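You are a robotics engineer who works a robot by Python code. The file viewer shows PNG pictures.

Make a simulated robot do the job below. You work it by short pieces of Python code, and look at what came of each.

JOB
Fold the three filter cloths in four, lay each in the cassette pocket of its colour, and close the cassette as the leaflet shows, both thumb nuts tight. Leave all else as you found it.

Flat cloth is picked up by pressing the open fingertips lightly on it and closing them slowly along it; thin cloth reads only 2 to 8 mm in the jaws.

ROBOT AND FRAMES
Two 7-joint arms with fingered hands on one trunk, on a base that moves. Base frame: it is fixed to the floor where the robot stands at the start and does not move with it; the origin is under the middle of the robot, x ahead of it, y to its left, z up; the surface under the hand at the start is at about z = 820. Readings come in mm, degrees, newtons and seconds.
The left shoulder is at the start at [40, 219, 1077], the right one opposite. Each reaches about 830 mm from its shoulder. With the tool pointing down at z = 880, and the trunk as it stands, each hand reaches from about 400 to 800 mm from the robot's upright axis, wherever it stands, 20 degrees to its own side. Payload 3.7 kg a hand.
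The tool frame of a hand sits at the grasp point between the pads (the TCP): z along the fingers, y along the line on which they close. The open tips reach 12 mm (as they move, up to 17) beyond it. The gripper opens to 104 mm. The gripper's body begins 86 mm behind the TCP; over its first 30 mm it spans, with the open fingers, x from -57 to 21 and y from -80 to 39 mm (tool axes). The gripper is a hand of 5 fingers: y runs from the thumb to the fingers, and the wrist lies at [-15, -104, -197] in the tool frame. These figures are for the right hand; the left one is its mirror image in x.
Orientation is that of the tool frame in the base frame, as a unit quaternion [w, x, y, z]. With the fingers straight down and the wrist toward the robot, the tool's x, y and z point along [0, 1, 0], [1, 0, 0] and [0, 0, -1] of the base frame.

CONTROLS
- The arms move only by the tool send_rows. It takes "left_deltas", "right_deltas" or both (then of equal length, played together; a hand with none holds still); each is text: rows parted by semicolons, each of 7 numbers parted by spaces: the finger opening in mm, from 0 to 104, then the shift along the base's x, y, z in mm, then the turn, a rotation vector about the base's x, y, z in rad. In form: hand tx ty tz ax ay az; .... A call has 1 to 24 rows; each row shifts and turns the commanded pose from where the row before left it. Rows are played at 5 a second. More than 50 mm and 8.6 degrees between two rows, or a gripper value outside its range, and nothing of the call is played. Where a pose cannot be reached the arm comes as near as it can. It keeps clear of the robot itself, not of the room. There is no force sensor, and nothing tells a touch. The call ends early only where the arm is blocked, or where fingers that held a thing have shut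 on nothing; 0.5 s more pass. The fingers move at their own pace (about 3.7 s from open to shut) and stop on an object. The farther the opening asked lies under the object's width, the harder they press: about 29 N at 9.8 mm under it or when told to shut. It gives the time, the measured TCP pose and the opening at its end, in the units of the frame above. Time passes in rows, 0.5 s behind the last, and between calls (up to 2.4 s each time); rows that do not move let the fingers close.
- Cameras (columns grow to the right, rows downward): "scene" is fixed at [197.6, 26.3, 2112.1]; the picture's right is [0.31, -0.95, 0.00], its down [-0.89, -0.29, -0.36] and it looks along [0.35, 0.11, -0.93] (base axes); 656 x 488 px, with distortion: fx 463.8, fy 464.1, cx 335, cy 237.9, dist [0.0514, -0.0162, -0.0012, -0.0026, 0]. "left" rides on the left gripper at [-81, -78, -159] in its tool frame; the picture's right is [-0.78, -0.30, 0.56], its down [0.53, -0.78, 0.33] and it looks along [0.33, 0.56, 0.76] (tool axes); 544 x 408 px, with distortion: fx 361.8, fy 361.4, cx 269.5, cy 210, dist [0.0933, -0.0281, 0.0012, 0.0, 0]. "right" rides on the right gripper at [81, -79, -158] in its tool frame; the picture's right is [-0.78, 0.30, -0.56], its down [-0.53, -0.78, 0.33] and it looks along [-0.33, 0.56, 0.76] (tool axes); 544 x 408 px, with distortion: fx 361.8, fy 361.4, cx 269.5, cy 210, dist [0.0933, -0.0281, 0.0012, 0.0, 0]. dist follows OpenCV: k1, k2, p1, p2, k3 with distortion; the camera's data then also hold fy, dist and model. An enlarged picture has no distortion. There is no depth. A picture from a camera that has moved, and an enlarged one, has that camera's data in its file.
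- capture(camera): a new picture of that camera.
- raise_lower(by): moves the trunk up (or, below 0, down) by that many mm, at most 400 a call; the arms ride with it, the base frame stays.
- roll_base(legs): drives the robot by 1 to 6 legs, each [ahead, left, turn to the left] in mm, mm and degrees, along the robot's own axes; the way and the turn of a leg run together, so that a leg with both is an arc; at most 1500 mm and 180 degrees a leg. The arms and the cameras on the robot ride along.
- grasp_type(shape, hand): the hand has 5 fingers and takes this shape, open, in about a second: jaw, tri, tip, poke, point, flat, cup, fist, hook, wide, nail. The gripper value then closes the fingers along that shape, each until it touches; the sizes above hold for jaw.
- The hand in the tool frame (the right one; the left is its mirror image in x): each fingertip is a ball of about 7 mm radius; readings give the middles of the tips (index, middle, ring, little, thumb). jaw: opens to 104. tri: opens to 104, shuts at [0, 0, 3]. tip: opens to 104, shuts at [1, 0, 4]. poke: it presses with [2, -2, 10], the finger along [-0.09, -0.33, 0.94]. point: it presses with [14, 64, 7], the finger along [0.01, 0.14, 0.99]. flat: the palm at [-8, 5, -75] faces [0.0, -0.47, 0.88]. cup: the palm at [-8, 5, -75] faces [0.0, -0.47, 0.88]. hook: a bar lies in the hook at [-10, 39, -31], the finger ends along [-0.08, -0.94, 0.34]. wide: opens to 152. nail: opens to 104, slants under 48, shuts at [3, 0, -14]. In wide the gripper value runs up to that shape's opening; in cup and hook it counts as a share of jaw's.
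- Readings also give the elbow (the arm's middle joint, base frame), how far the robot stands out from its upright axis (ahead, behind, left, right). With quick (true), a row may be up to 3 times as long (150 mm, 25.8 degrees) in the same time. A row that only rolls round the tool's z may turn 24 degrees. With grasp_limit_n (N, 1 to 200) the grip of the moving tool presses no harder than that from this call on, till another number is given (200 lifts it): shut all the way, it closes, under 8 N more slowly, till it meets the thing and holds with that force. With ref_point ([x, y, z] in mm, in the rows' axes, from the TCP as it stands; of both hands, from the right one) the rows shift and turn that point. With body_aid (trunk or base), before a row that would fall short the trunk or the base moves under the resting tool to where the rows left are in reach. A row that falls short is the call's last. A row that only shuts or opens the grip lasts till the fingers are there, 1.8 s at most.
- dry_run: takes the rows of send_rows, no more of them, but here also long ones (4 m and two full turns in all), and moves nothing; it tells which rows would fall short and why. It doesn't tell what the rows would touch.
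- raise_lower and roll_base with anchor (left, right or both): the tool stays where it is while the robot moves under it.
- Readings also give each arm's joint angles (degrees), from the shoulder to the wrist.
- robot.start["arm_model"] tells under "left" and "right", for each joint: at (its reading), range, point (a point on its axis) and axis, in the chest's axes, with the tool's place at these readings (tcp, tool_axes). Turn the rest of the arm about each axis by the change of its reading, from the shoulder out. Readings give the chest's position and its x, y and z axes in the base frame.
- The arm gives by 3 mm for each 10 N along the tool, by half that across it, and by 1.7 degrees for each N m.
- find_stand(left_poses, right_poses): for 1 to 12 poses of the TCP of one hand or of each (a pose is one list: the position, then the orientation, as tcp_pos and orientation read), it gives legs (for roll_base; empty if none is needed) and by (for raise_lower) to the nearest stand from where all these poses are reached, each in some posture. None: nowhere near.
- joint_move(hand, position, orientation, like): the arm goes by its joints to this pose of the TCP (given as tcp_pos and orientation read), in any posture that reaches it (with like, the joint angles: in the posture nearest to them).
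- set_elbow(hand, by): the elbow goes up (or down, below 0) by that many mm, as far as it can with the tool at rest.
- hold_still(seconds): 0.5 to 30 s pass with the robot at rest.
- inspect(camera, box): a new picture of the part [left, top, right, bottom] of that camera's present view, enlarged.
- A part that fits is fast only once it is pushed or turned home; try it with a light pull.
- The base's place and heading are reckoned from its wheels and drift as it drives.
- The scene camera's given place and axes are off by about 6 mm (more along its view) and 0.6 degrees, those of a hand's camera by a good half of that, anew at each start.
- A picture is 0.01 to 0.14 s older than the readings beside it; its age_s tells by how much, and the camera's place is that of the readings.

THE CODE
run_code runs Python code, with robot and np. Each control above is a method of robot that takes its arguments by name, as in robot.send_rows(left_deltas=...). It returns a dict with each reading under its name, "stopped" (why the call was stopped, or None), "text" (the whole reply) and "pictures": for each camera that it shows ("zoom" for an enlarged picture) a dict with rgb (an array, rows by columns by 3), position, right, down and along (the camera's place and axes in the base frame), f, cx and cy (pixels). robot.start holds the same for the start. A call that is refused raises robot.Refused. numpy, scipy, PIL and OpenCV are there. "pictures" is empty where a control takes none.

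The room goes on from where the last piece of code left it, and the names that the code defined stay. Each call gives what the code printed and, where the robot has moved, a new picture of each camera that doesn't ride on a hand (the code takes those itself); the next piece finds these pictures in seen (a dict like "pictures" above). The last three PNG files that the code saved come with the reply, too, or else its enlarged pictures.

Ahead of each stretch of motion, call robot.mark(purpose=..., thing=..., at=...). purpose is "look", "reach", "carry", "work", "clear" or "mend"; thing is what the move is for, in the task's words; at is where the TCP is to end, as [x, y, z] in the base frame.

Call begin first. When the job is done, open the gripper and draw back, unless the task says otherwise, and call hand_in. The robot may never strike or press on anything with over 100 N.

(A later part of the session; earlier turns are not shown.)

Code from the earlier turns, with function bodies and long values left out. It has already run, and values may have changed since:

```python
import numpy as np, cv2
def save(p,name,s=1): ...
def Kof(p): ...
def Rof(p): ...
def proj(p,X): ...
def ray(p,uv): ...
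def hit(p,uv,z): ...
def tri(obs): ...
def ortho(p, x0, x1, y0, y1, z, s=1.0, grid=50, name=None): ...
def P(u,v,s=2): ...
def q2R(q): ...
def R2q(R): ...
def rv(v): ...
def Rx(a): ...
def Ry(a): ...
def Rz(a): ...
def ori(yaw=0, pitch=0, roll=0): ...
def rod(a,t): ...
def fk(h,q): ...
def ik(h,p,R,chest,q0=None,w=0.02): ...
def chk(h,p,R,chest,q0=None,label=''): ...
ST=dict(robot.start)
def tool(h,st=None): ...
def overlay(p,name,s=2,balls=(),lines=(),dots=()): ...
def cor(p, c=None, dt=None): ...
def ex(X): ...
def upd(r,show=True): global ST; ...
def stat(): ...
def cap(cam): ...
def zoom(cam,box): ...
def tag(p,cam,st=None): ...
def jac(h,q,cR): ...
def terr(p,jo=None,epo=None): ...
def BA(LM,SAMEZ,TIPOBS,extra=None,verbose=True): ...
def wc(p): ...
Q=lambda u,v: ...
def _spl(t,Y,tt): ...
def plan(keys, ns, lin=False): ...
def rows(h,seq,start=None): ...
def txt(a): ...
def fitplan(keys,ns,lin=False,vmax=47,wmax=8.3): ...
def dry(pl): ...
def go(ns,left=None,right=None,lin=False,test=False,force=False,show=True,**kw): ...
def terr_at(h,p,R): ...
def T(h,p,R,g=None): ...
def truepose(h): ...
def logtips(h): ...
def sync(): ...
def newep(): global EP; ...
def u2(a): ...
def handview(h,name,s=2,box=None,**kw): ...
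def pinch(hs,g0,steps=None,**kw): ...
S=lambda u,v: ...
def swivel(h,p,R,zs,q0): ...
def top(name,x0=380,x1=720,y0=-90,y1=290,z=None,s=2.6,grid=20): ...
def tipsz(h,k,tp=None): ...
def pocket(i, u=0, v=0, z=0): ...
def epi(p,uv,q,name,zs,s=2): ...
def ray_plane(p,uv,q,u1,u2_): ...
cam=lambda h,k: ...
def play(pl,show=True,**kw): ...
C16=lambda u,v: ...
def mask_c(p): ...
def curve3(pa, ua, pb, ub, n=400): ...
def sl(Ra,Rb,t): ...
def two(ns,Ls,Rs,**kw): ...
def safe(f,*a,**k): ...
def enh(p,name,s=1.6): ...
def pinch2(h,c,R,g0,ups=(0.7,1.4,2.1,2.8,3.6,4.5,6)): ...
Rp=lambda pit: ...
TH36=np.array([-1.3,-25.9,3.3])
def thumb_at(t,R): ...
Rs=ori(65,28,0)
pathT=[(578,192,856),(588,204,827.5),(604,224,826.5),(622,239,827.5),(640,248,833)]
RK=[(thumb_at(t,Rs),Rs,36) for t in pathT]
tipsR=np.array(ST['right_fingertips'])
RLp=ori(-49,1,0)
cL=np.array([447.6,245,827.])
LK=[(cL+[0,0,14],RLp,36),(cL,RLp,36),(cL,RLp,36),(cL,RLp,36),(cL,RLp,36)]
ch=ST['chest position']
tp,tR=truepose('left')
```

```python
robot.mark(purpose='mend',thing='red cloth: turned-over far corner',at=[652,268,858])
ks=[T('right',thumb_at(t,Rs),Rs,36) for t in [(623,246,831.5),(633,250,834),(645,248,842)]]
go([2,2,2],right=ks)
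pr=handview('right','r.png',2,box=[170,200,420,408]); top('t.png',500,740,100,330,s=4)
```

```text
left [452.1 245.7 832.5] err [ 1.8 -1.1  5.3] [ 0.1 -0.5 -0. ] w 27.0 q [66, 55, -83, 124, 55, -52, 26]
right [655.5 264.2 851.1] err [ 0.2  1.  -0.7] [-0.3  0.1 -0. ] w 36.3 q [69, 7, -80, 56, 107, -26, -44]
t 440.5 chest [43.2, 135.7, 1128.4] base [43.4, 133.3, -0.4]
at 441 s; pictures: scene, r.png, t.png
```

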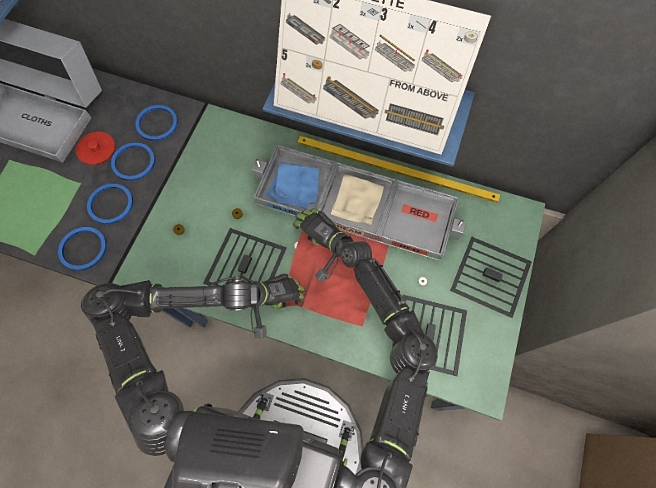

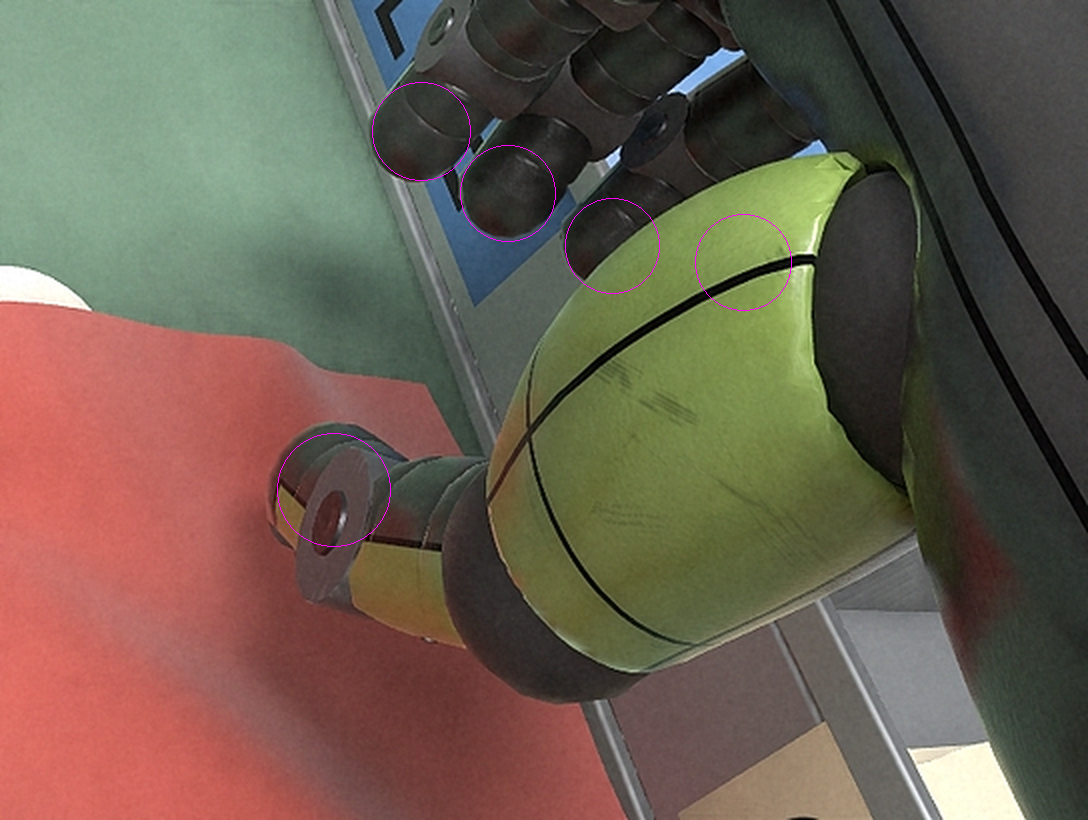

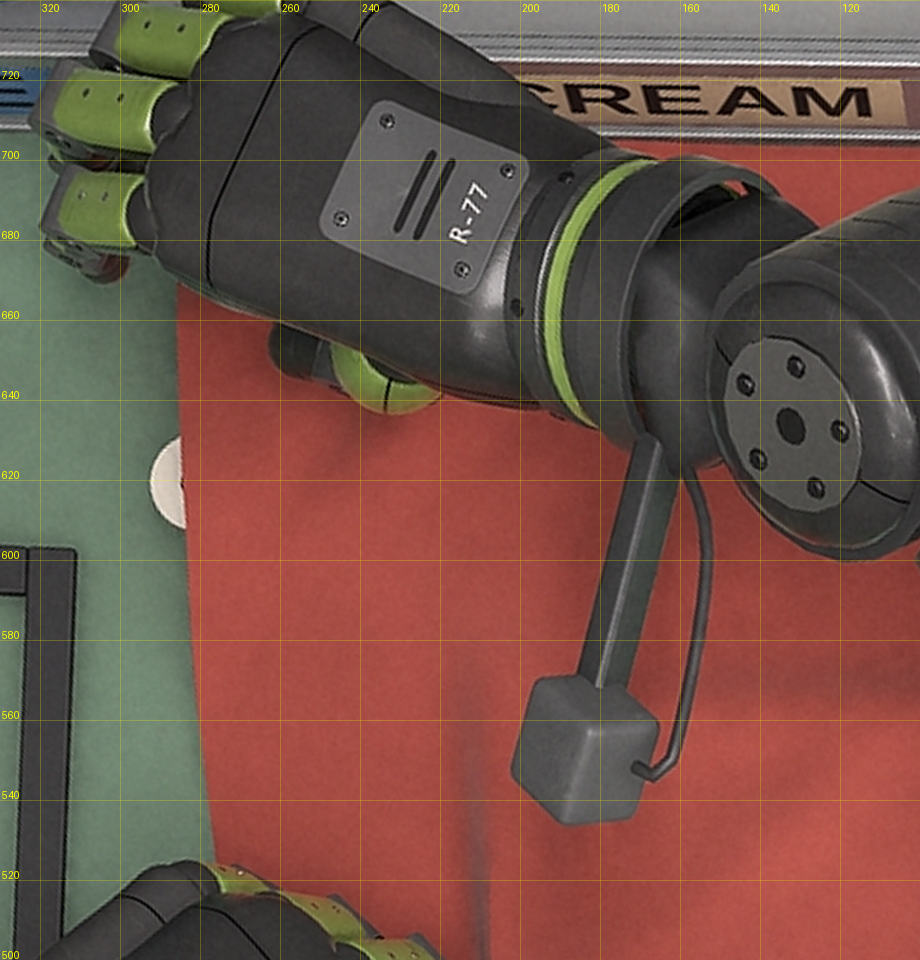

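```python
robot.mark(purpose='reach',thing='red cloth: near-right corner',at=[470,50,829])
RRp=ori(44,1,0); cR=np.array([469.7,50,827.])
go([3,7,3],right=[T('right',(635,245,885),ori(62,22,0),36),T('right',(478,58,880),ori(45,3,0),36),T('right',cR+[0,0,25],RRp,36)])
pr=handview('right','r.png',2,dots=[[446,27,818]]); top('t.png',380,740,-50,330,s=2.6); pl_=handview('left','l.png',2)
```

```text
left [451.6 245.4 832.5] err [ 1.3 -1.4  5.3] [-0.1 -0.  -0. ] w 26.7 q [66, 55, -83, 124, 55, -51, 26]
right [472.3  46.4 848.5] err [0.8 0.6 0.1] [-0.2 -0.1  0.3] w 36.3 q [92, 46, -110, 120, 54, -43, 46]
t 444.2 chest [42.2, 134.8, 1131.8] base [43.4, 133.3, -0.4]
at 444 s; pictures: scene, r.png, t.png, l.png
```

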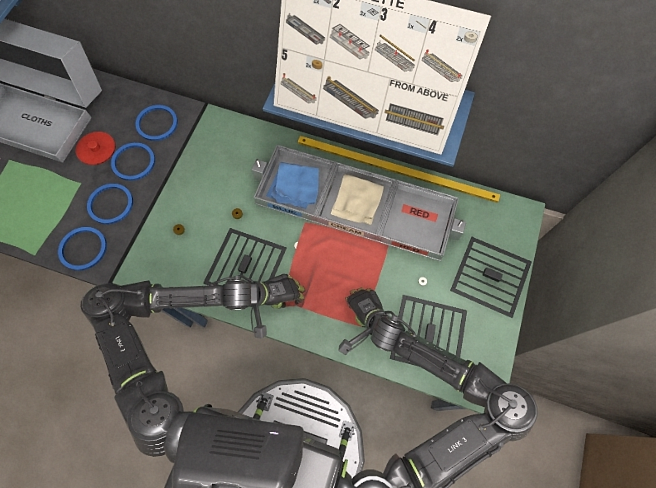

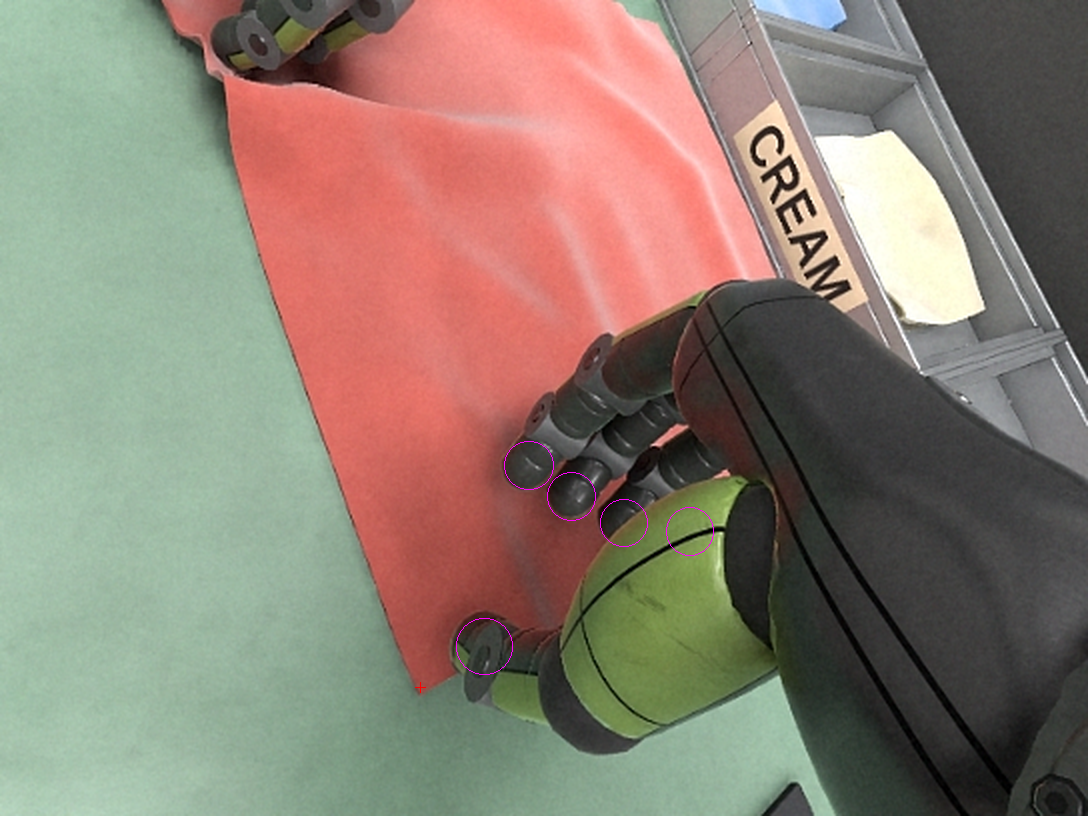

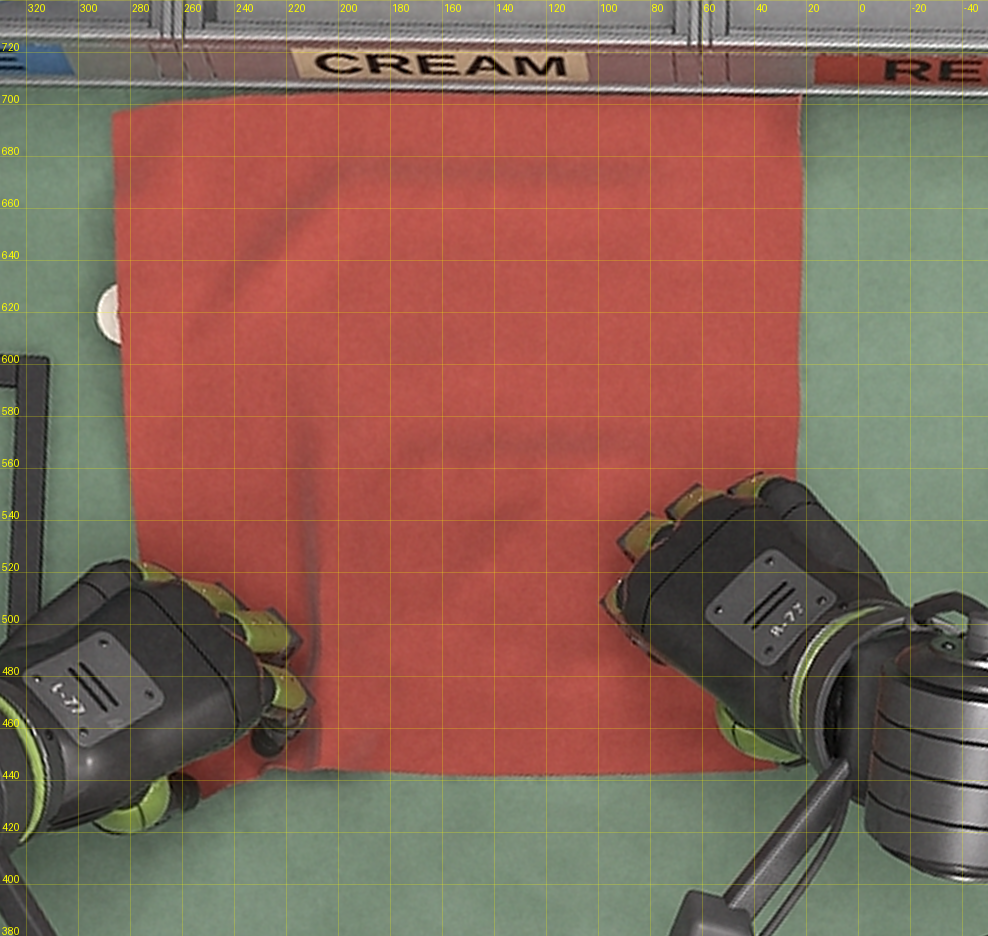

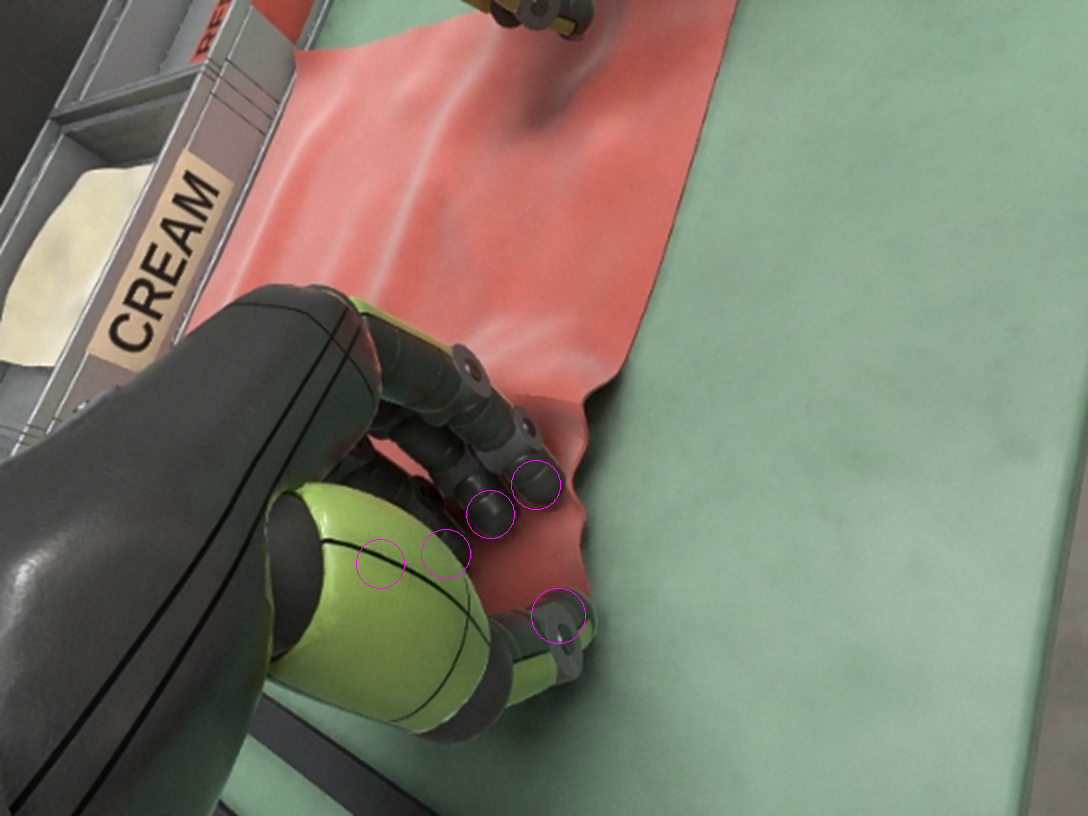

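```python
def pinchB(cs,Rs_,g0,ups=(0.7,1.4,2.1,2.8,3.6,4.5,6)):
    st=[float(g) for g in np.arange(g0-4,15,-4)]
    pl={h:[T(h,cs[h],Rs_[h],g) for g in st]+[T(h,np.array(cs[h],float)+[0,0,u],Rs_[h],max(0.,12.-4*i)) for i,u in enumerate(ups)] for h in cs}
    r=play(pl,grasp_limit_n=7)
    for h in cs: logtips(h)
    return r
robot.mark(purpose='reach',thing='red cloth: near corners',at=[469,49,827])
cR=np.array([469.0,49.5,827.5])
go([2,2],right=[T('right',cR+[0,0,7],RRp,36),T('right',cR,RRp,36)])
safe(pinchB,{'left':cL,'right':cR},{'left':RLp,'right':RRp},36)
pr=handview('right','r.png',2); pl_=handview('left','l.png',2)
```

```text
left [451.4 245.5 832.5] err [ 1.1 -1.3  5.3] [-0.  -0.2 -0. ] w 26.7 q [66, 55, -83, 123, 55, -51, 26]
right [471.4  45.5 828.1] err [0.6 0.5 4.1] [-0.2 -0.1  0.3] w 37.2 q [89, 46, -111, 119, 50, -42, 47]
t 445.5 chest [41.5, 134.6, 1131.7] base [43.4, 133.3, -0.4]
left [450.3 246.3 833.9] err [-0.  -0.5  0.7] [-0.   0.1 -0. ] w 16.1 q [66, 55, -83, 124, 56, -52, 26]
right [471.1  45.3 829.8] err [ 0.4  0.2 -0.1] [-0.2 -0.1  0.3] w 9.3 q [89, 46, -110, 119, 50, -42, 47]
t 449.4 chest [43.2, 134.8, 1131.6] base [43.4, 133.3, -0.4]
left jaw 16.1 [[-6.2, 11.8, 2.1], [11.3, 14.3, 3.0], [27.0, 11.0, -0.2], [41.8, 12.9, -11.7], [-0.9, -7.1, 1.5]]
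right jaw 9.3 [[6.0, 9.9, 2.7], [-11.0, 12.0, 3.8], [-27.4, 8.0, 0.5], [-42.4, 9.5, -11.7], [0.4, -4.7, 1.2]]
at 449 s; pictures: scene, r.png, l.png
```

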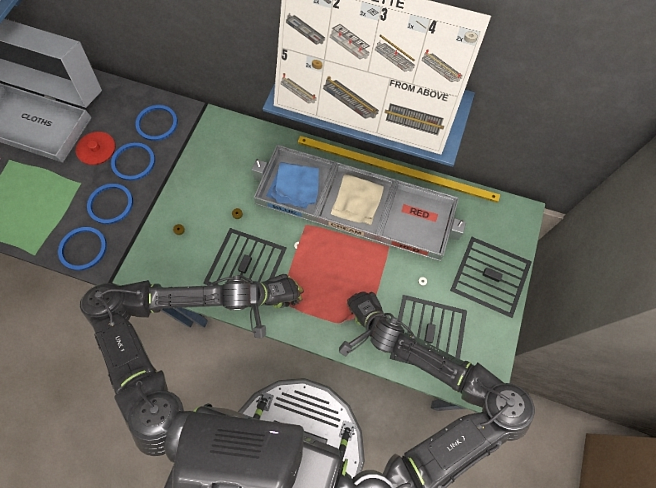

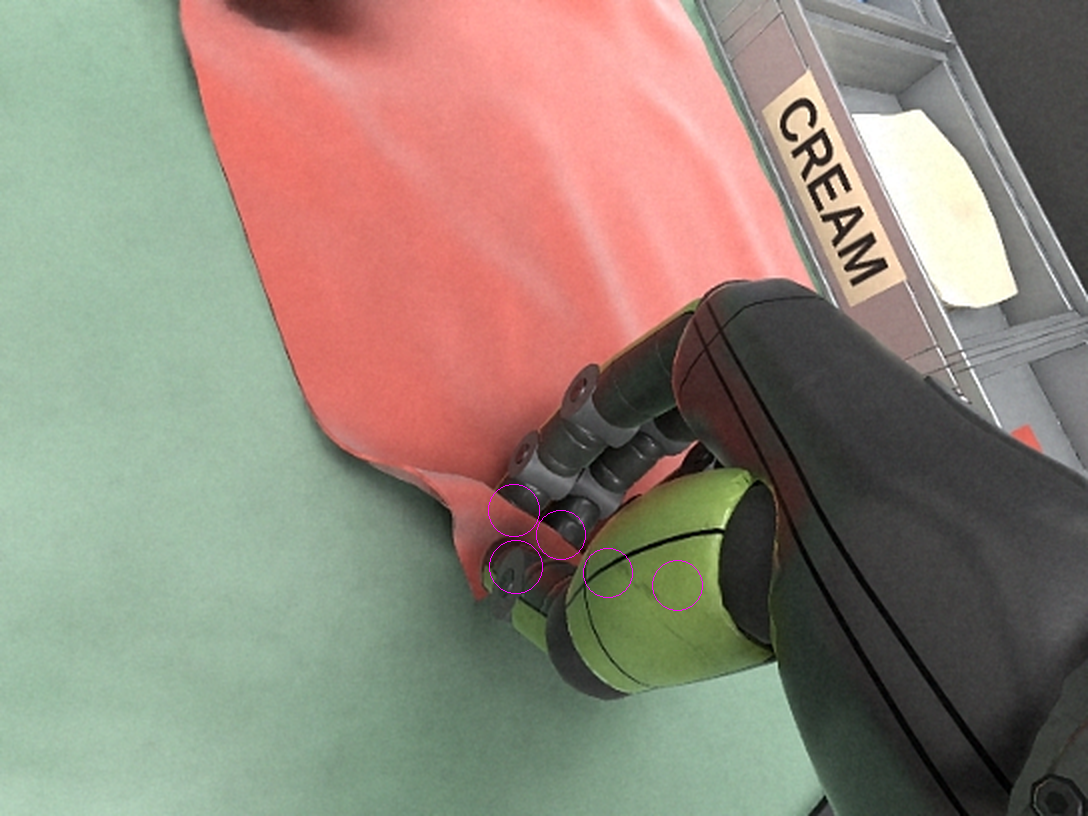

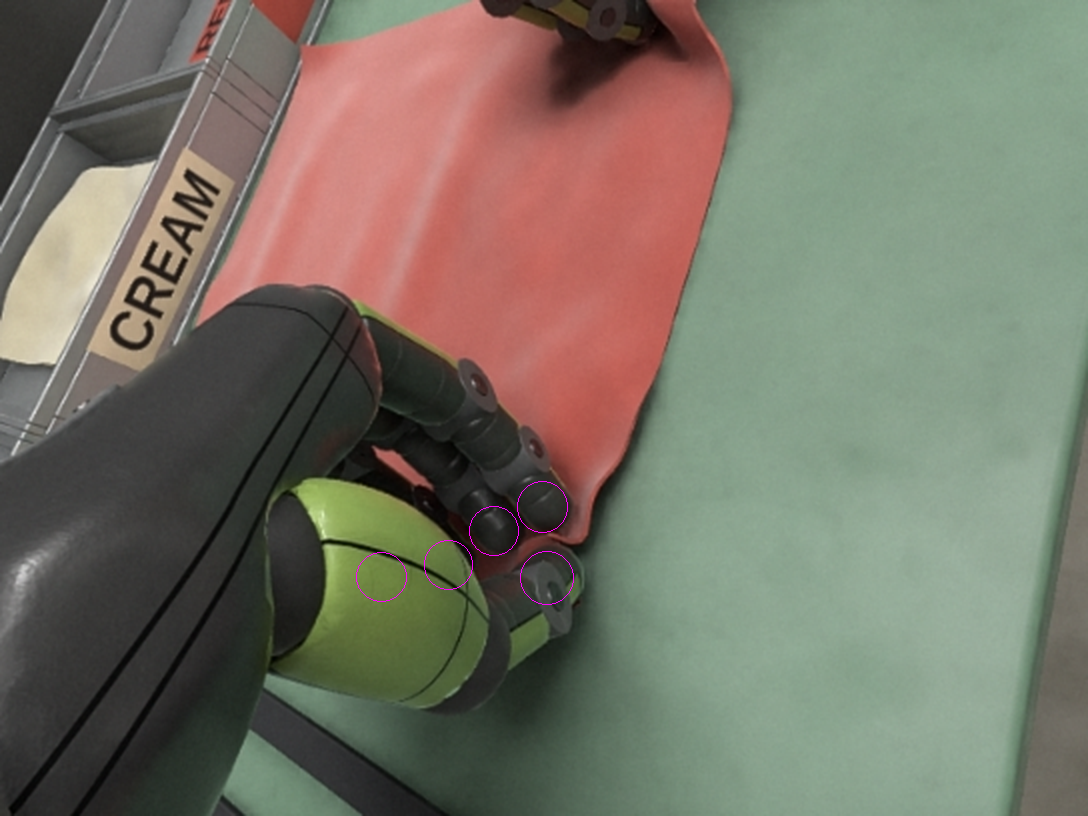

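```python
handview('left','l0.png',2,box=[210,220,330,320])
robot.mark(purpose='work',thing='red cloth: first fold',at=[465,50,858])
safe(two,[3,4],[(cL+[0,0,12],RLp,0),(cL+[3,0,32],RLp,0)],[(cR+[0,0,12],RRp,0),(cR+[-4,0,32],RRp,0)])
logtips('left'); logtips('right')
pr=handview('right','r.png',2); pl_=handview('left','l.png',2)
```

```text
left [453.3 246.8 859.7] err [0.  0.1 0.5] [-0.1  0.2  0.1] w 8.4 q [69, 56, -81, 125, 60, -54, 25]
right [467.4  45.5 856. ] err [ 0.4  0.3 -0.1] [-0.3 -0.1  0.3] w 6.2 q [92, 47, -109, 122, 55, -45, 46]
t 451.3 chest [43.3, 134.8, 1131.6] base [43.4, 133.3, -0.4]
left jaw 8.4 [[-6.3, 10.9, 3.1], [11.1, 8.6, 2.8], [27.3, 6.9, 0.0], [42.4, 9.8, -12.7], [-1.0, -5.7, 1.1]]
right jaw 6.2 [[6.2, 10.6, 3.8], [-10.9, 10.2, 3.2], [-28.4, 4.4, 0.1], [-42.0, 7.5, -12.0], [0.4, -4.7, 1.2]]
at 451 s; pictures: scene, l0.png, r.png, l.png
```

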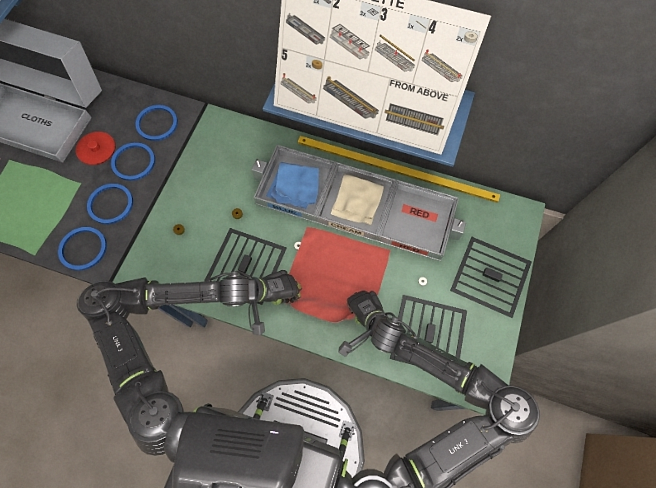

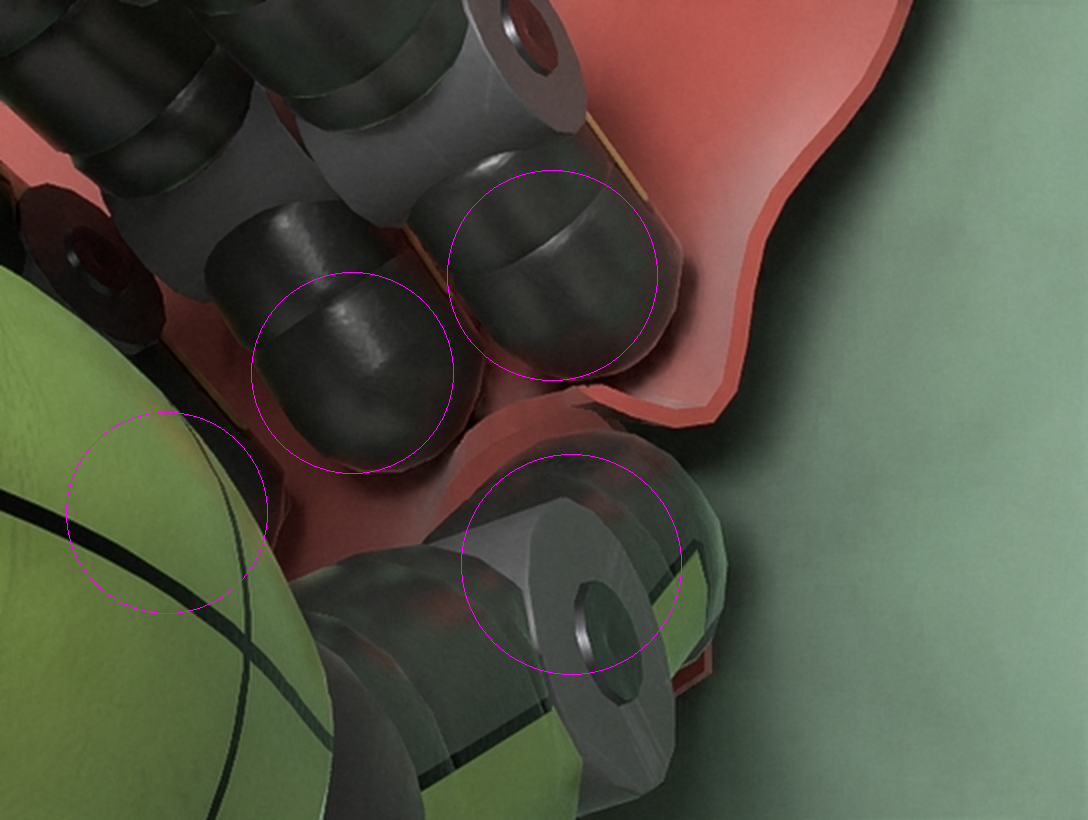

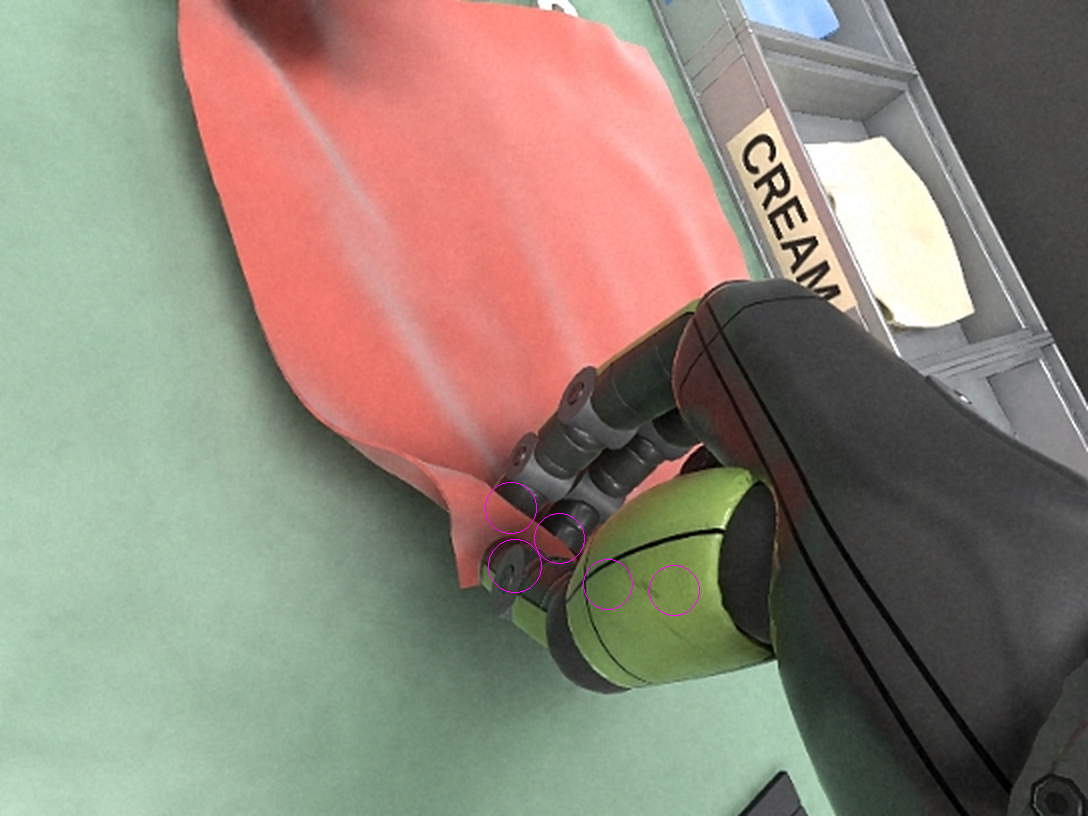

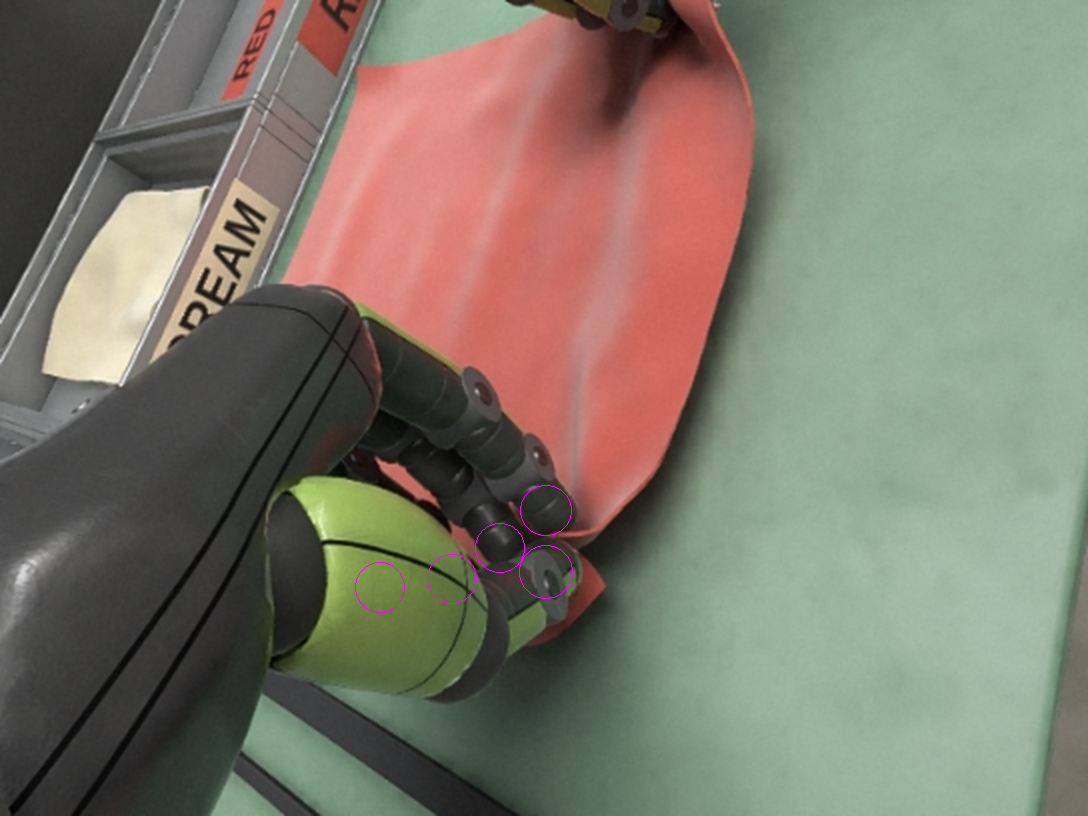

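```python
safe(two,[5,5],[((456,246,897),ori(-43,1,0),0),((462,246,933),ori(-35,0,0),0)],[((466,50,895),ori(39,1,0),0),((470,50,930),ori(32,0,0),0)])
logtips('left'); logtips('right')
pr=handview('right','r.png',2); pl_=handview('left','l.png',2); top('t.png',380,740,-50,330,s=2.6)
```

```text
left [464.6 247.6 934.3] err [-0.1  0.1  0.8] [ 0.  -0.2 -0.1] w 8.4 q [79, 53, -76, 128, 63, -70, 43]
right [473.   46.4 926.5] err [ 0.4  0.3 -0.4] [ 0.3 -0.1  0.1] w 6.2 q [102, 46, -104, 125, 62, -57, 58]
t 454.1 chest [43.2, 134.8, 1127.9] base [43.4, 133.3, -0.4]
left jaw 8.4 [[-6.3, 10.9, 3.1], [11.1, 8.6, 2.8], [27.3, 6.9, 0.0], [42.4, 8.3, -11.8], [-1.0, -5.7, 1.1]]
right jaw 6.2 [[6.2, 10.6, 3.8], [-10.9, 10.2, 3.2], [-28.4, 4.4, 0.1], [-42.0, 7.5, -12.0], [0.4, -4.7, 1.2]]
at 454 s; pictures: scene, r.png, l.png, t.png
```

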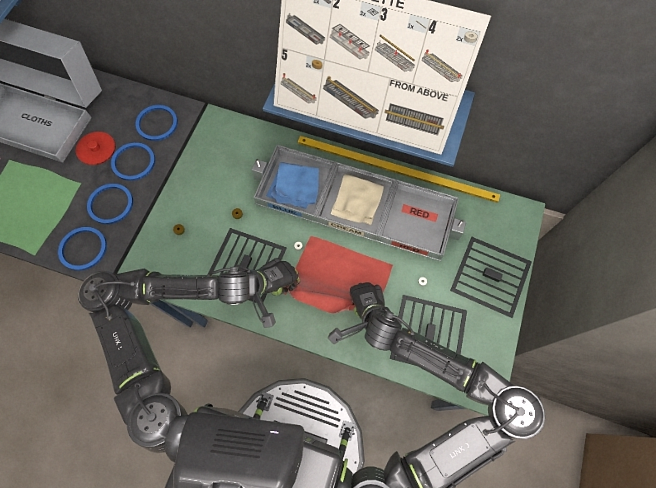

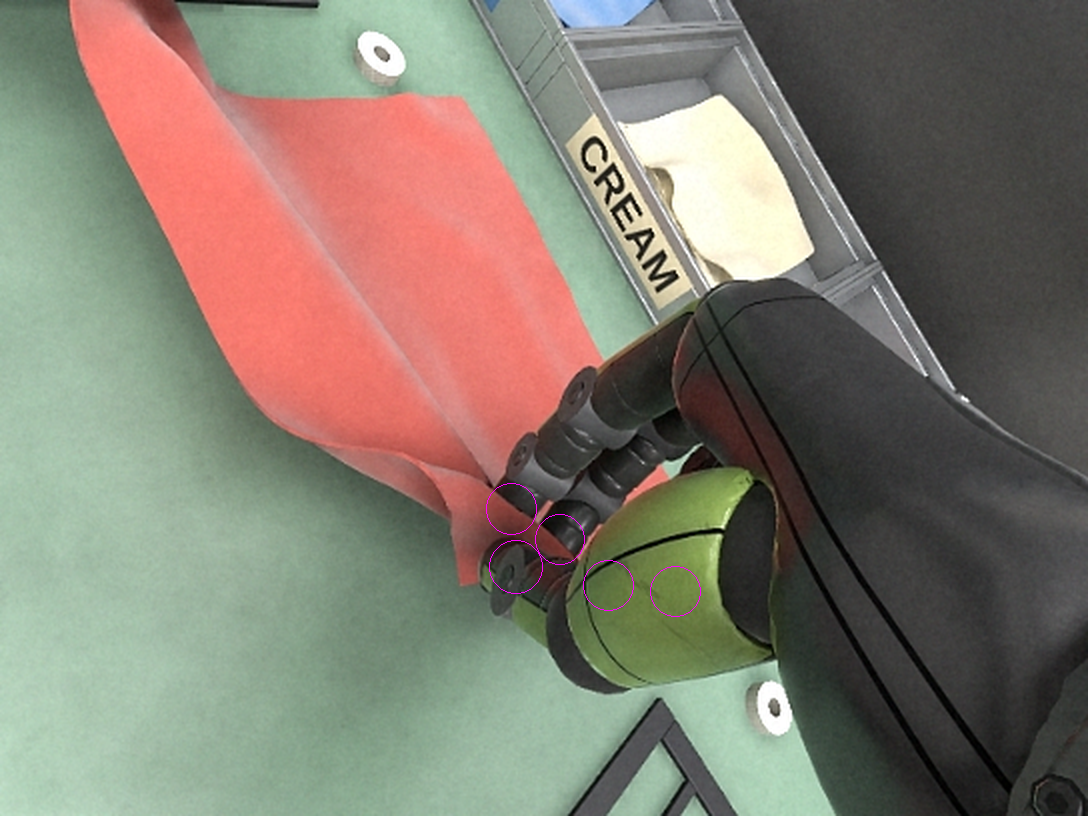

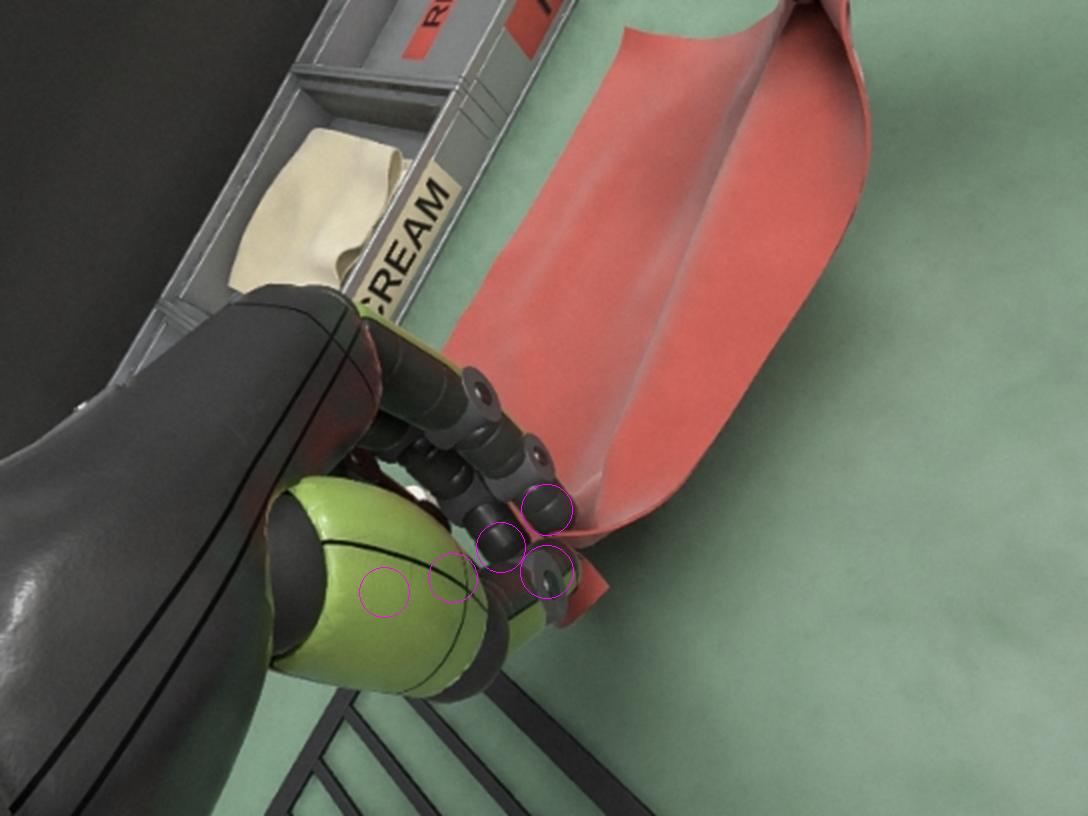

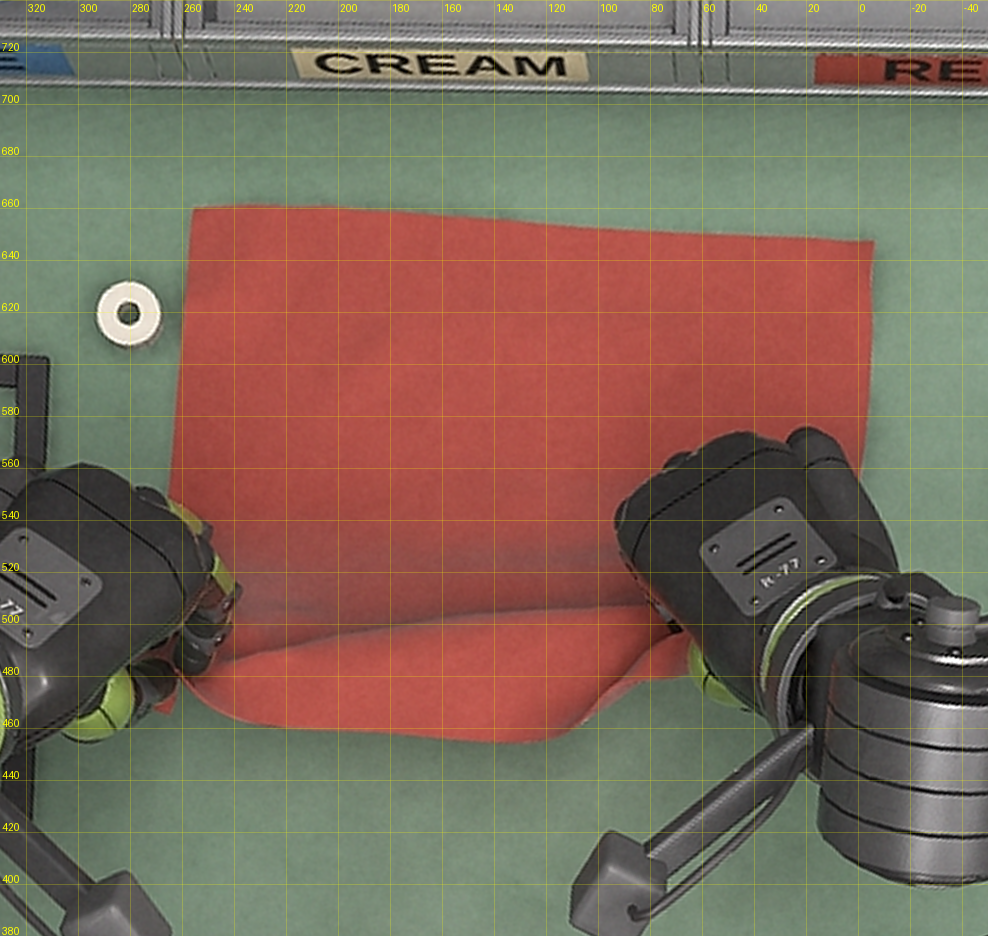

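```python
ch=ST['chest position']
for yaw in (0,15,30):
  for th in (25,40,55):
    chk('right',[610,24,848],Ry(th)@ori(yaw,0,0),ch,ST['right_joint angles'],label='yaw%d th%d'%(yaw,th))
    chk('left',[625,222,848],Ry(th)@ori(-yaw,0,0),ch,ST['left_joint angles'],label='yaw%d th%d'%(yaw,th))
print([j['range'] for j in robot.start['arm_model']['right']['joints']] if 'joints' in robot.start['arm_model']['right'] else robot.start['arm_model']['right'].keys())
```

```text
yaw0 th25 right [610, 24, 848] err 0.0 q [ 83.  22. -90.  68.  76. -77.  47.] marg 38 j6 elb [ 381. -187. 1094.]
yaw0 th25 left [625, 222, 848] err 0.0 q [ 83.  17. -88.  60.  76. -78.  45.] marg 37 j6 elb [ 389.  425. 1091.]
yaw0 th40 right [610, 24, 848] err 0.0 q [ 83.  10. -89.  40.  87. -88.  30.] marg 27 j6 elb [ 396. -122. 1093.]
yaw0 th40 left [625, 222, 848] err 0.0 q [ 82.   1. -83.  25.  82. -89.  24.] marg 23 j4 elb [ 397.  337. 1090.]
yaw0 th55 right [610, 24, 848] err 25.3 q [  84.   -5. -101.    8.  104.  -97.   13.] marg 6 j4 elb [ 394.  -39. 1089.]
yaw0 th55 left [625, 222, 848] err 39.8 q [ 83.  -6. -88.   8.  90. -97.  15.] marg 6 j4 elb [ 393.  297. 1092.]
yaw15 th25 right [610, 24, 848] err 0.0 q [ 81.  24. -85.  67.  81. -73.  29.] marg 42 j6 elb [ 375. -199. 1083.]
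yaw15 th25 left [625, 222, 848] err 0.0 q [ 80.  19. -82.  60.  79. -75.  27.] marg 40 j6 elb [ 384.  437. 1078.]
yaw15 th40 right [610, 24, 848] err 0.0 q [ 81.  12. -84.  39.  91. -86.  14.] marg 29 j6 elb [ 393. -132. 1084.]
yaw15 th40 left [625, 222, 848] err 0.0 q [ 81.   2. -78.  23.  86. -87.   8.] marg 21 j4 elb [ 397.  345. 1085.]
yaw15 th55 right [610, 24, 848] err 26.7 q [ 83.  -2. -97.   8. 107. -96.  -0.] marg 6 j4 elb [ 395.  -53. 1087.]
yaw15 th55 left [625, 222, 848] err 40.5 q [ 83.  -4. -90.   8. 101. -95.   2.] marg 6 j4 elb [ 394.  310. 1089.]
yaw30 th25 right [610, 24, 848] err 0.0 q [ 79.  25. -81.  63.  89. -72.   9.] marg 43 j6 elb [ 373. -201. 1072.]
yaw30 th25 left [625, 222, 848] err 0.0 q [ 77.  19. -77.  55.  86. -74.   7.] marg 41 j6 elb [ 381.  438. 1066.]
yaw30 th40 right [610, 24, 848] err 0.0 q [ 79.  10. -78.  31.  95. -87.  -4.] marg 28 j6 elb [ 393. -124. 1075.]
yaw30 th40 left [625, 222, 848] err 2.7 q [ 82.  -3. -76.   8.  94. -87. -15.] marg 6 j4 elb [ 395.  319. 1089.]
yaw30 th55 right [610, 24, 848] err 32.9 q [ 82.  -0. -94.   8. 113. -97. -13.] marg 6 j4 elb [ 395.  -65. 1082.]
yaw30 th55 left [625, 222, 848] err 46.2 q [ 81.  -2. -80.   8.  99. -96. -11.] marg 6 j4 elb [ 395.  322. 1084.]
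dict_keys(['at', 'range', 'point', 'axis', 'slides', 'tcp', 'tool_axes', 'P', 'A', 'R', 'rg'])
at 454 s; pictures: none, as the robot has not moved
```

```python
robot.mark(purpose='work',thing='red cloth: first fold',at=[585,31,872])
oL=lambda yaw,th: Ry(th)@ori(yaw,0,0)
safe(two,[5,6],[((528,241,915),oL(-26,10),0),((607,232,874),oL(-14,25),0)],[((522,41,910),oL(23,10),0),((585,31,872),oL(8,25),0)])
logtips('left'); logtips('right')
pr=handview('right','r.png',2); pl_=handview('left','l.png',2); top('t.png',420,740,-50,330,s=2.6)
```

```text
left [609.3 233.5 875. ] err [-0.1 -0.6  0.6] [-0.1  0.1  0. ] w 8.4 q [81, 24, -80, 69, 78, -79, 33]
right [587.5  25.9 868.4] err [ 0.3  0.4 -0.6] [ 0.1 -0.2  0.3] w 6.2 q [95, 26, -105, 77, 91, -68, 44]
t 456.8 chest [45.0, 134.6, 1128.2] base [43.4, 133.3, -0.4]
left jaw 8.4 [[-6.3, 10.9, 3.1], [11.1, 8.6, 2.8], [27.3, 6.9, 0.0], [42.4, 8.3, -11.8], [0.5, -4.2, 1.7]]
right jaw 6.2 [[6.2, 8.0, 4.7], [-10.9, 10.2, 3.2], [-28.4, 4.4, 0.1], [-42.0, 7.5, -12.0], [0.4, -4.7, 1.2]]
at 458 s; pictures: scene, r.png, l.png, t.png
```

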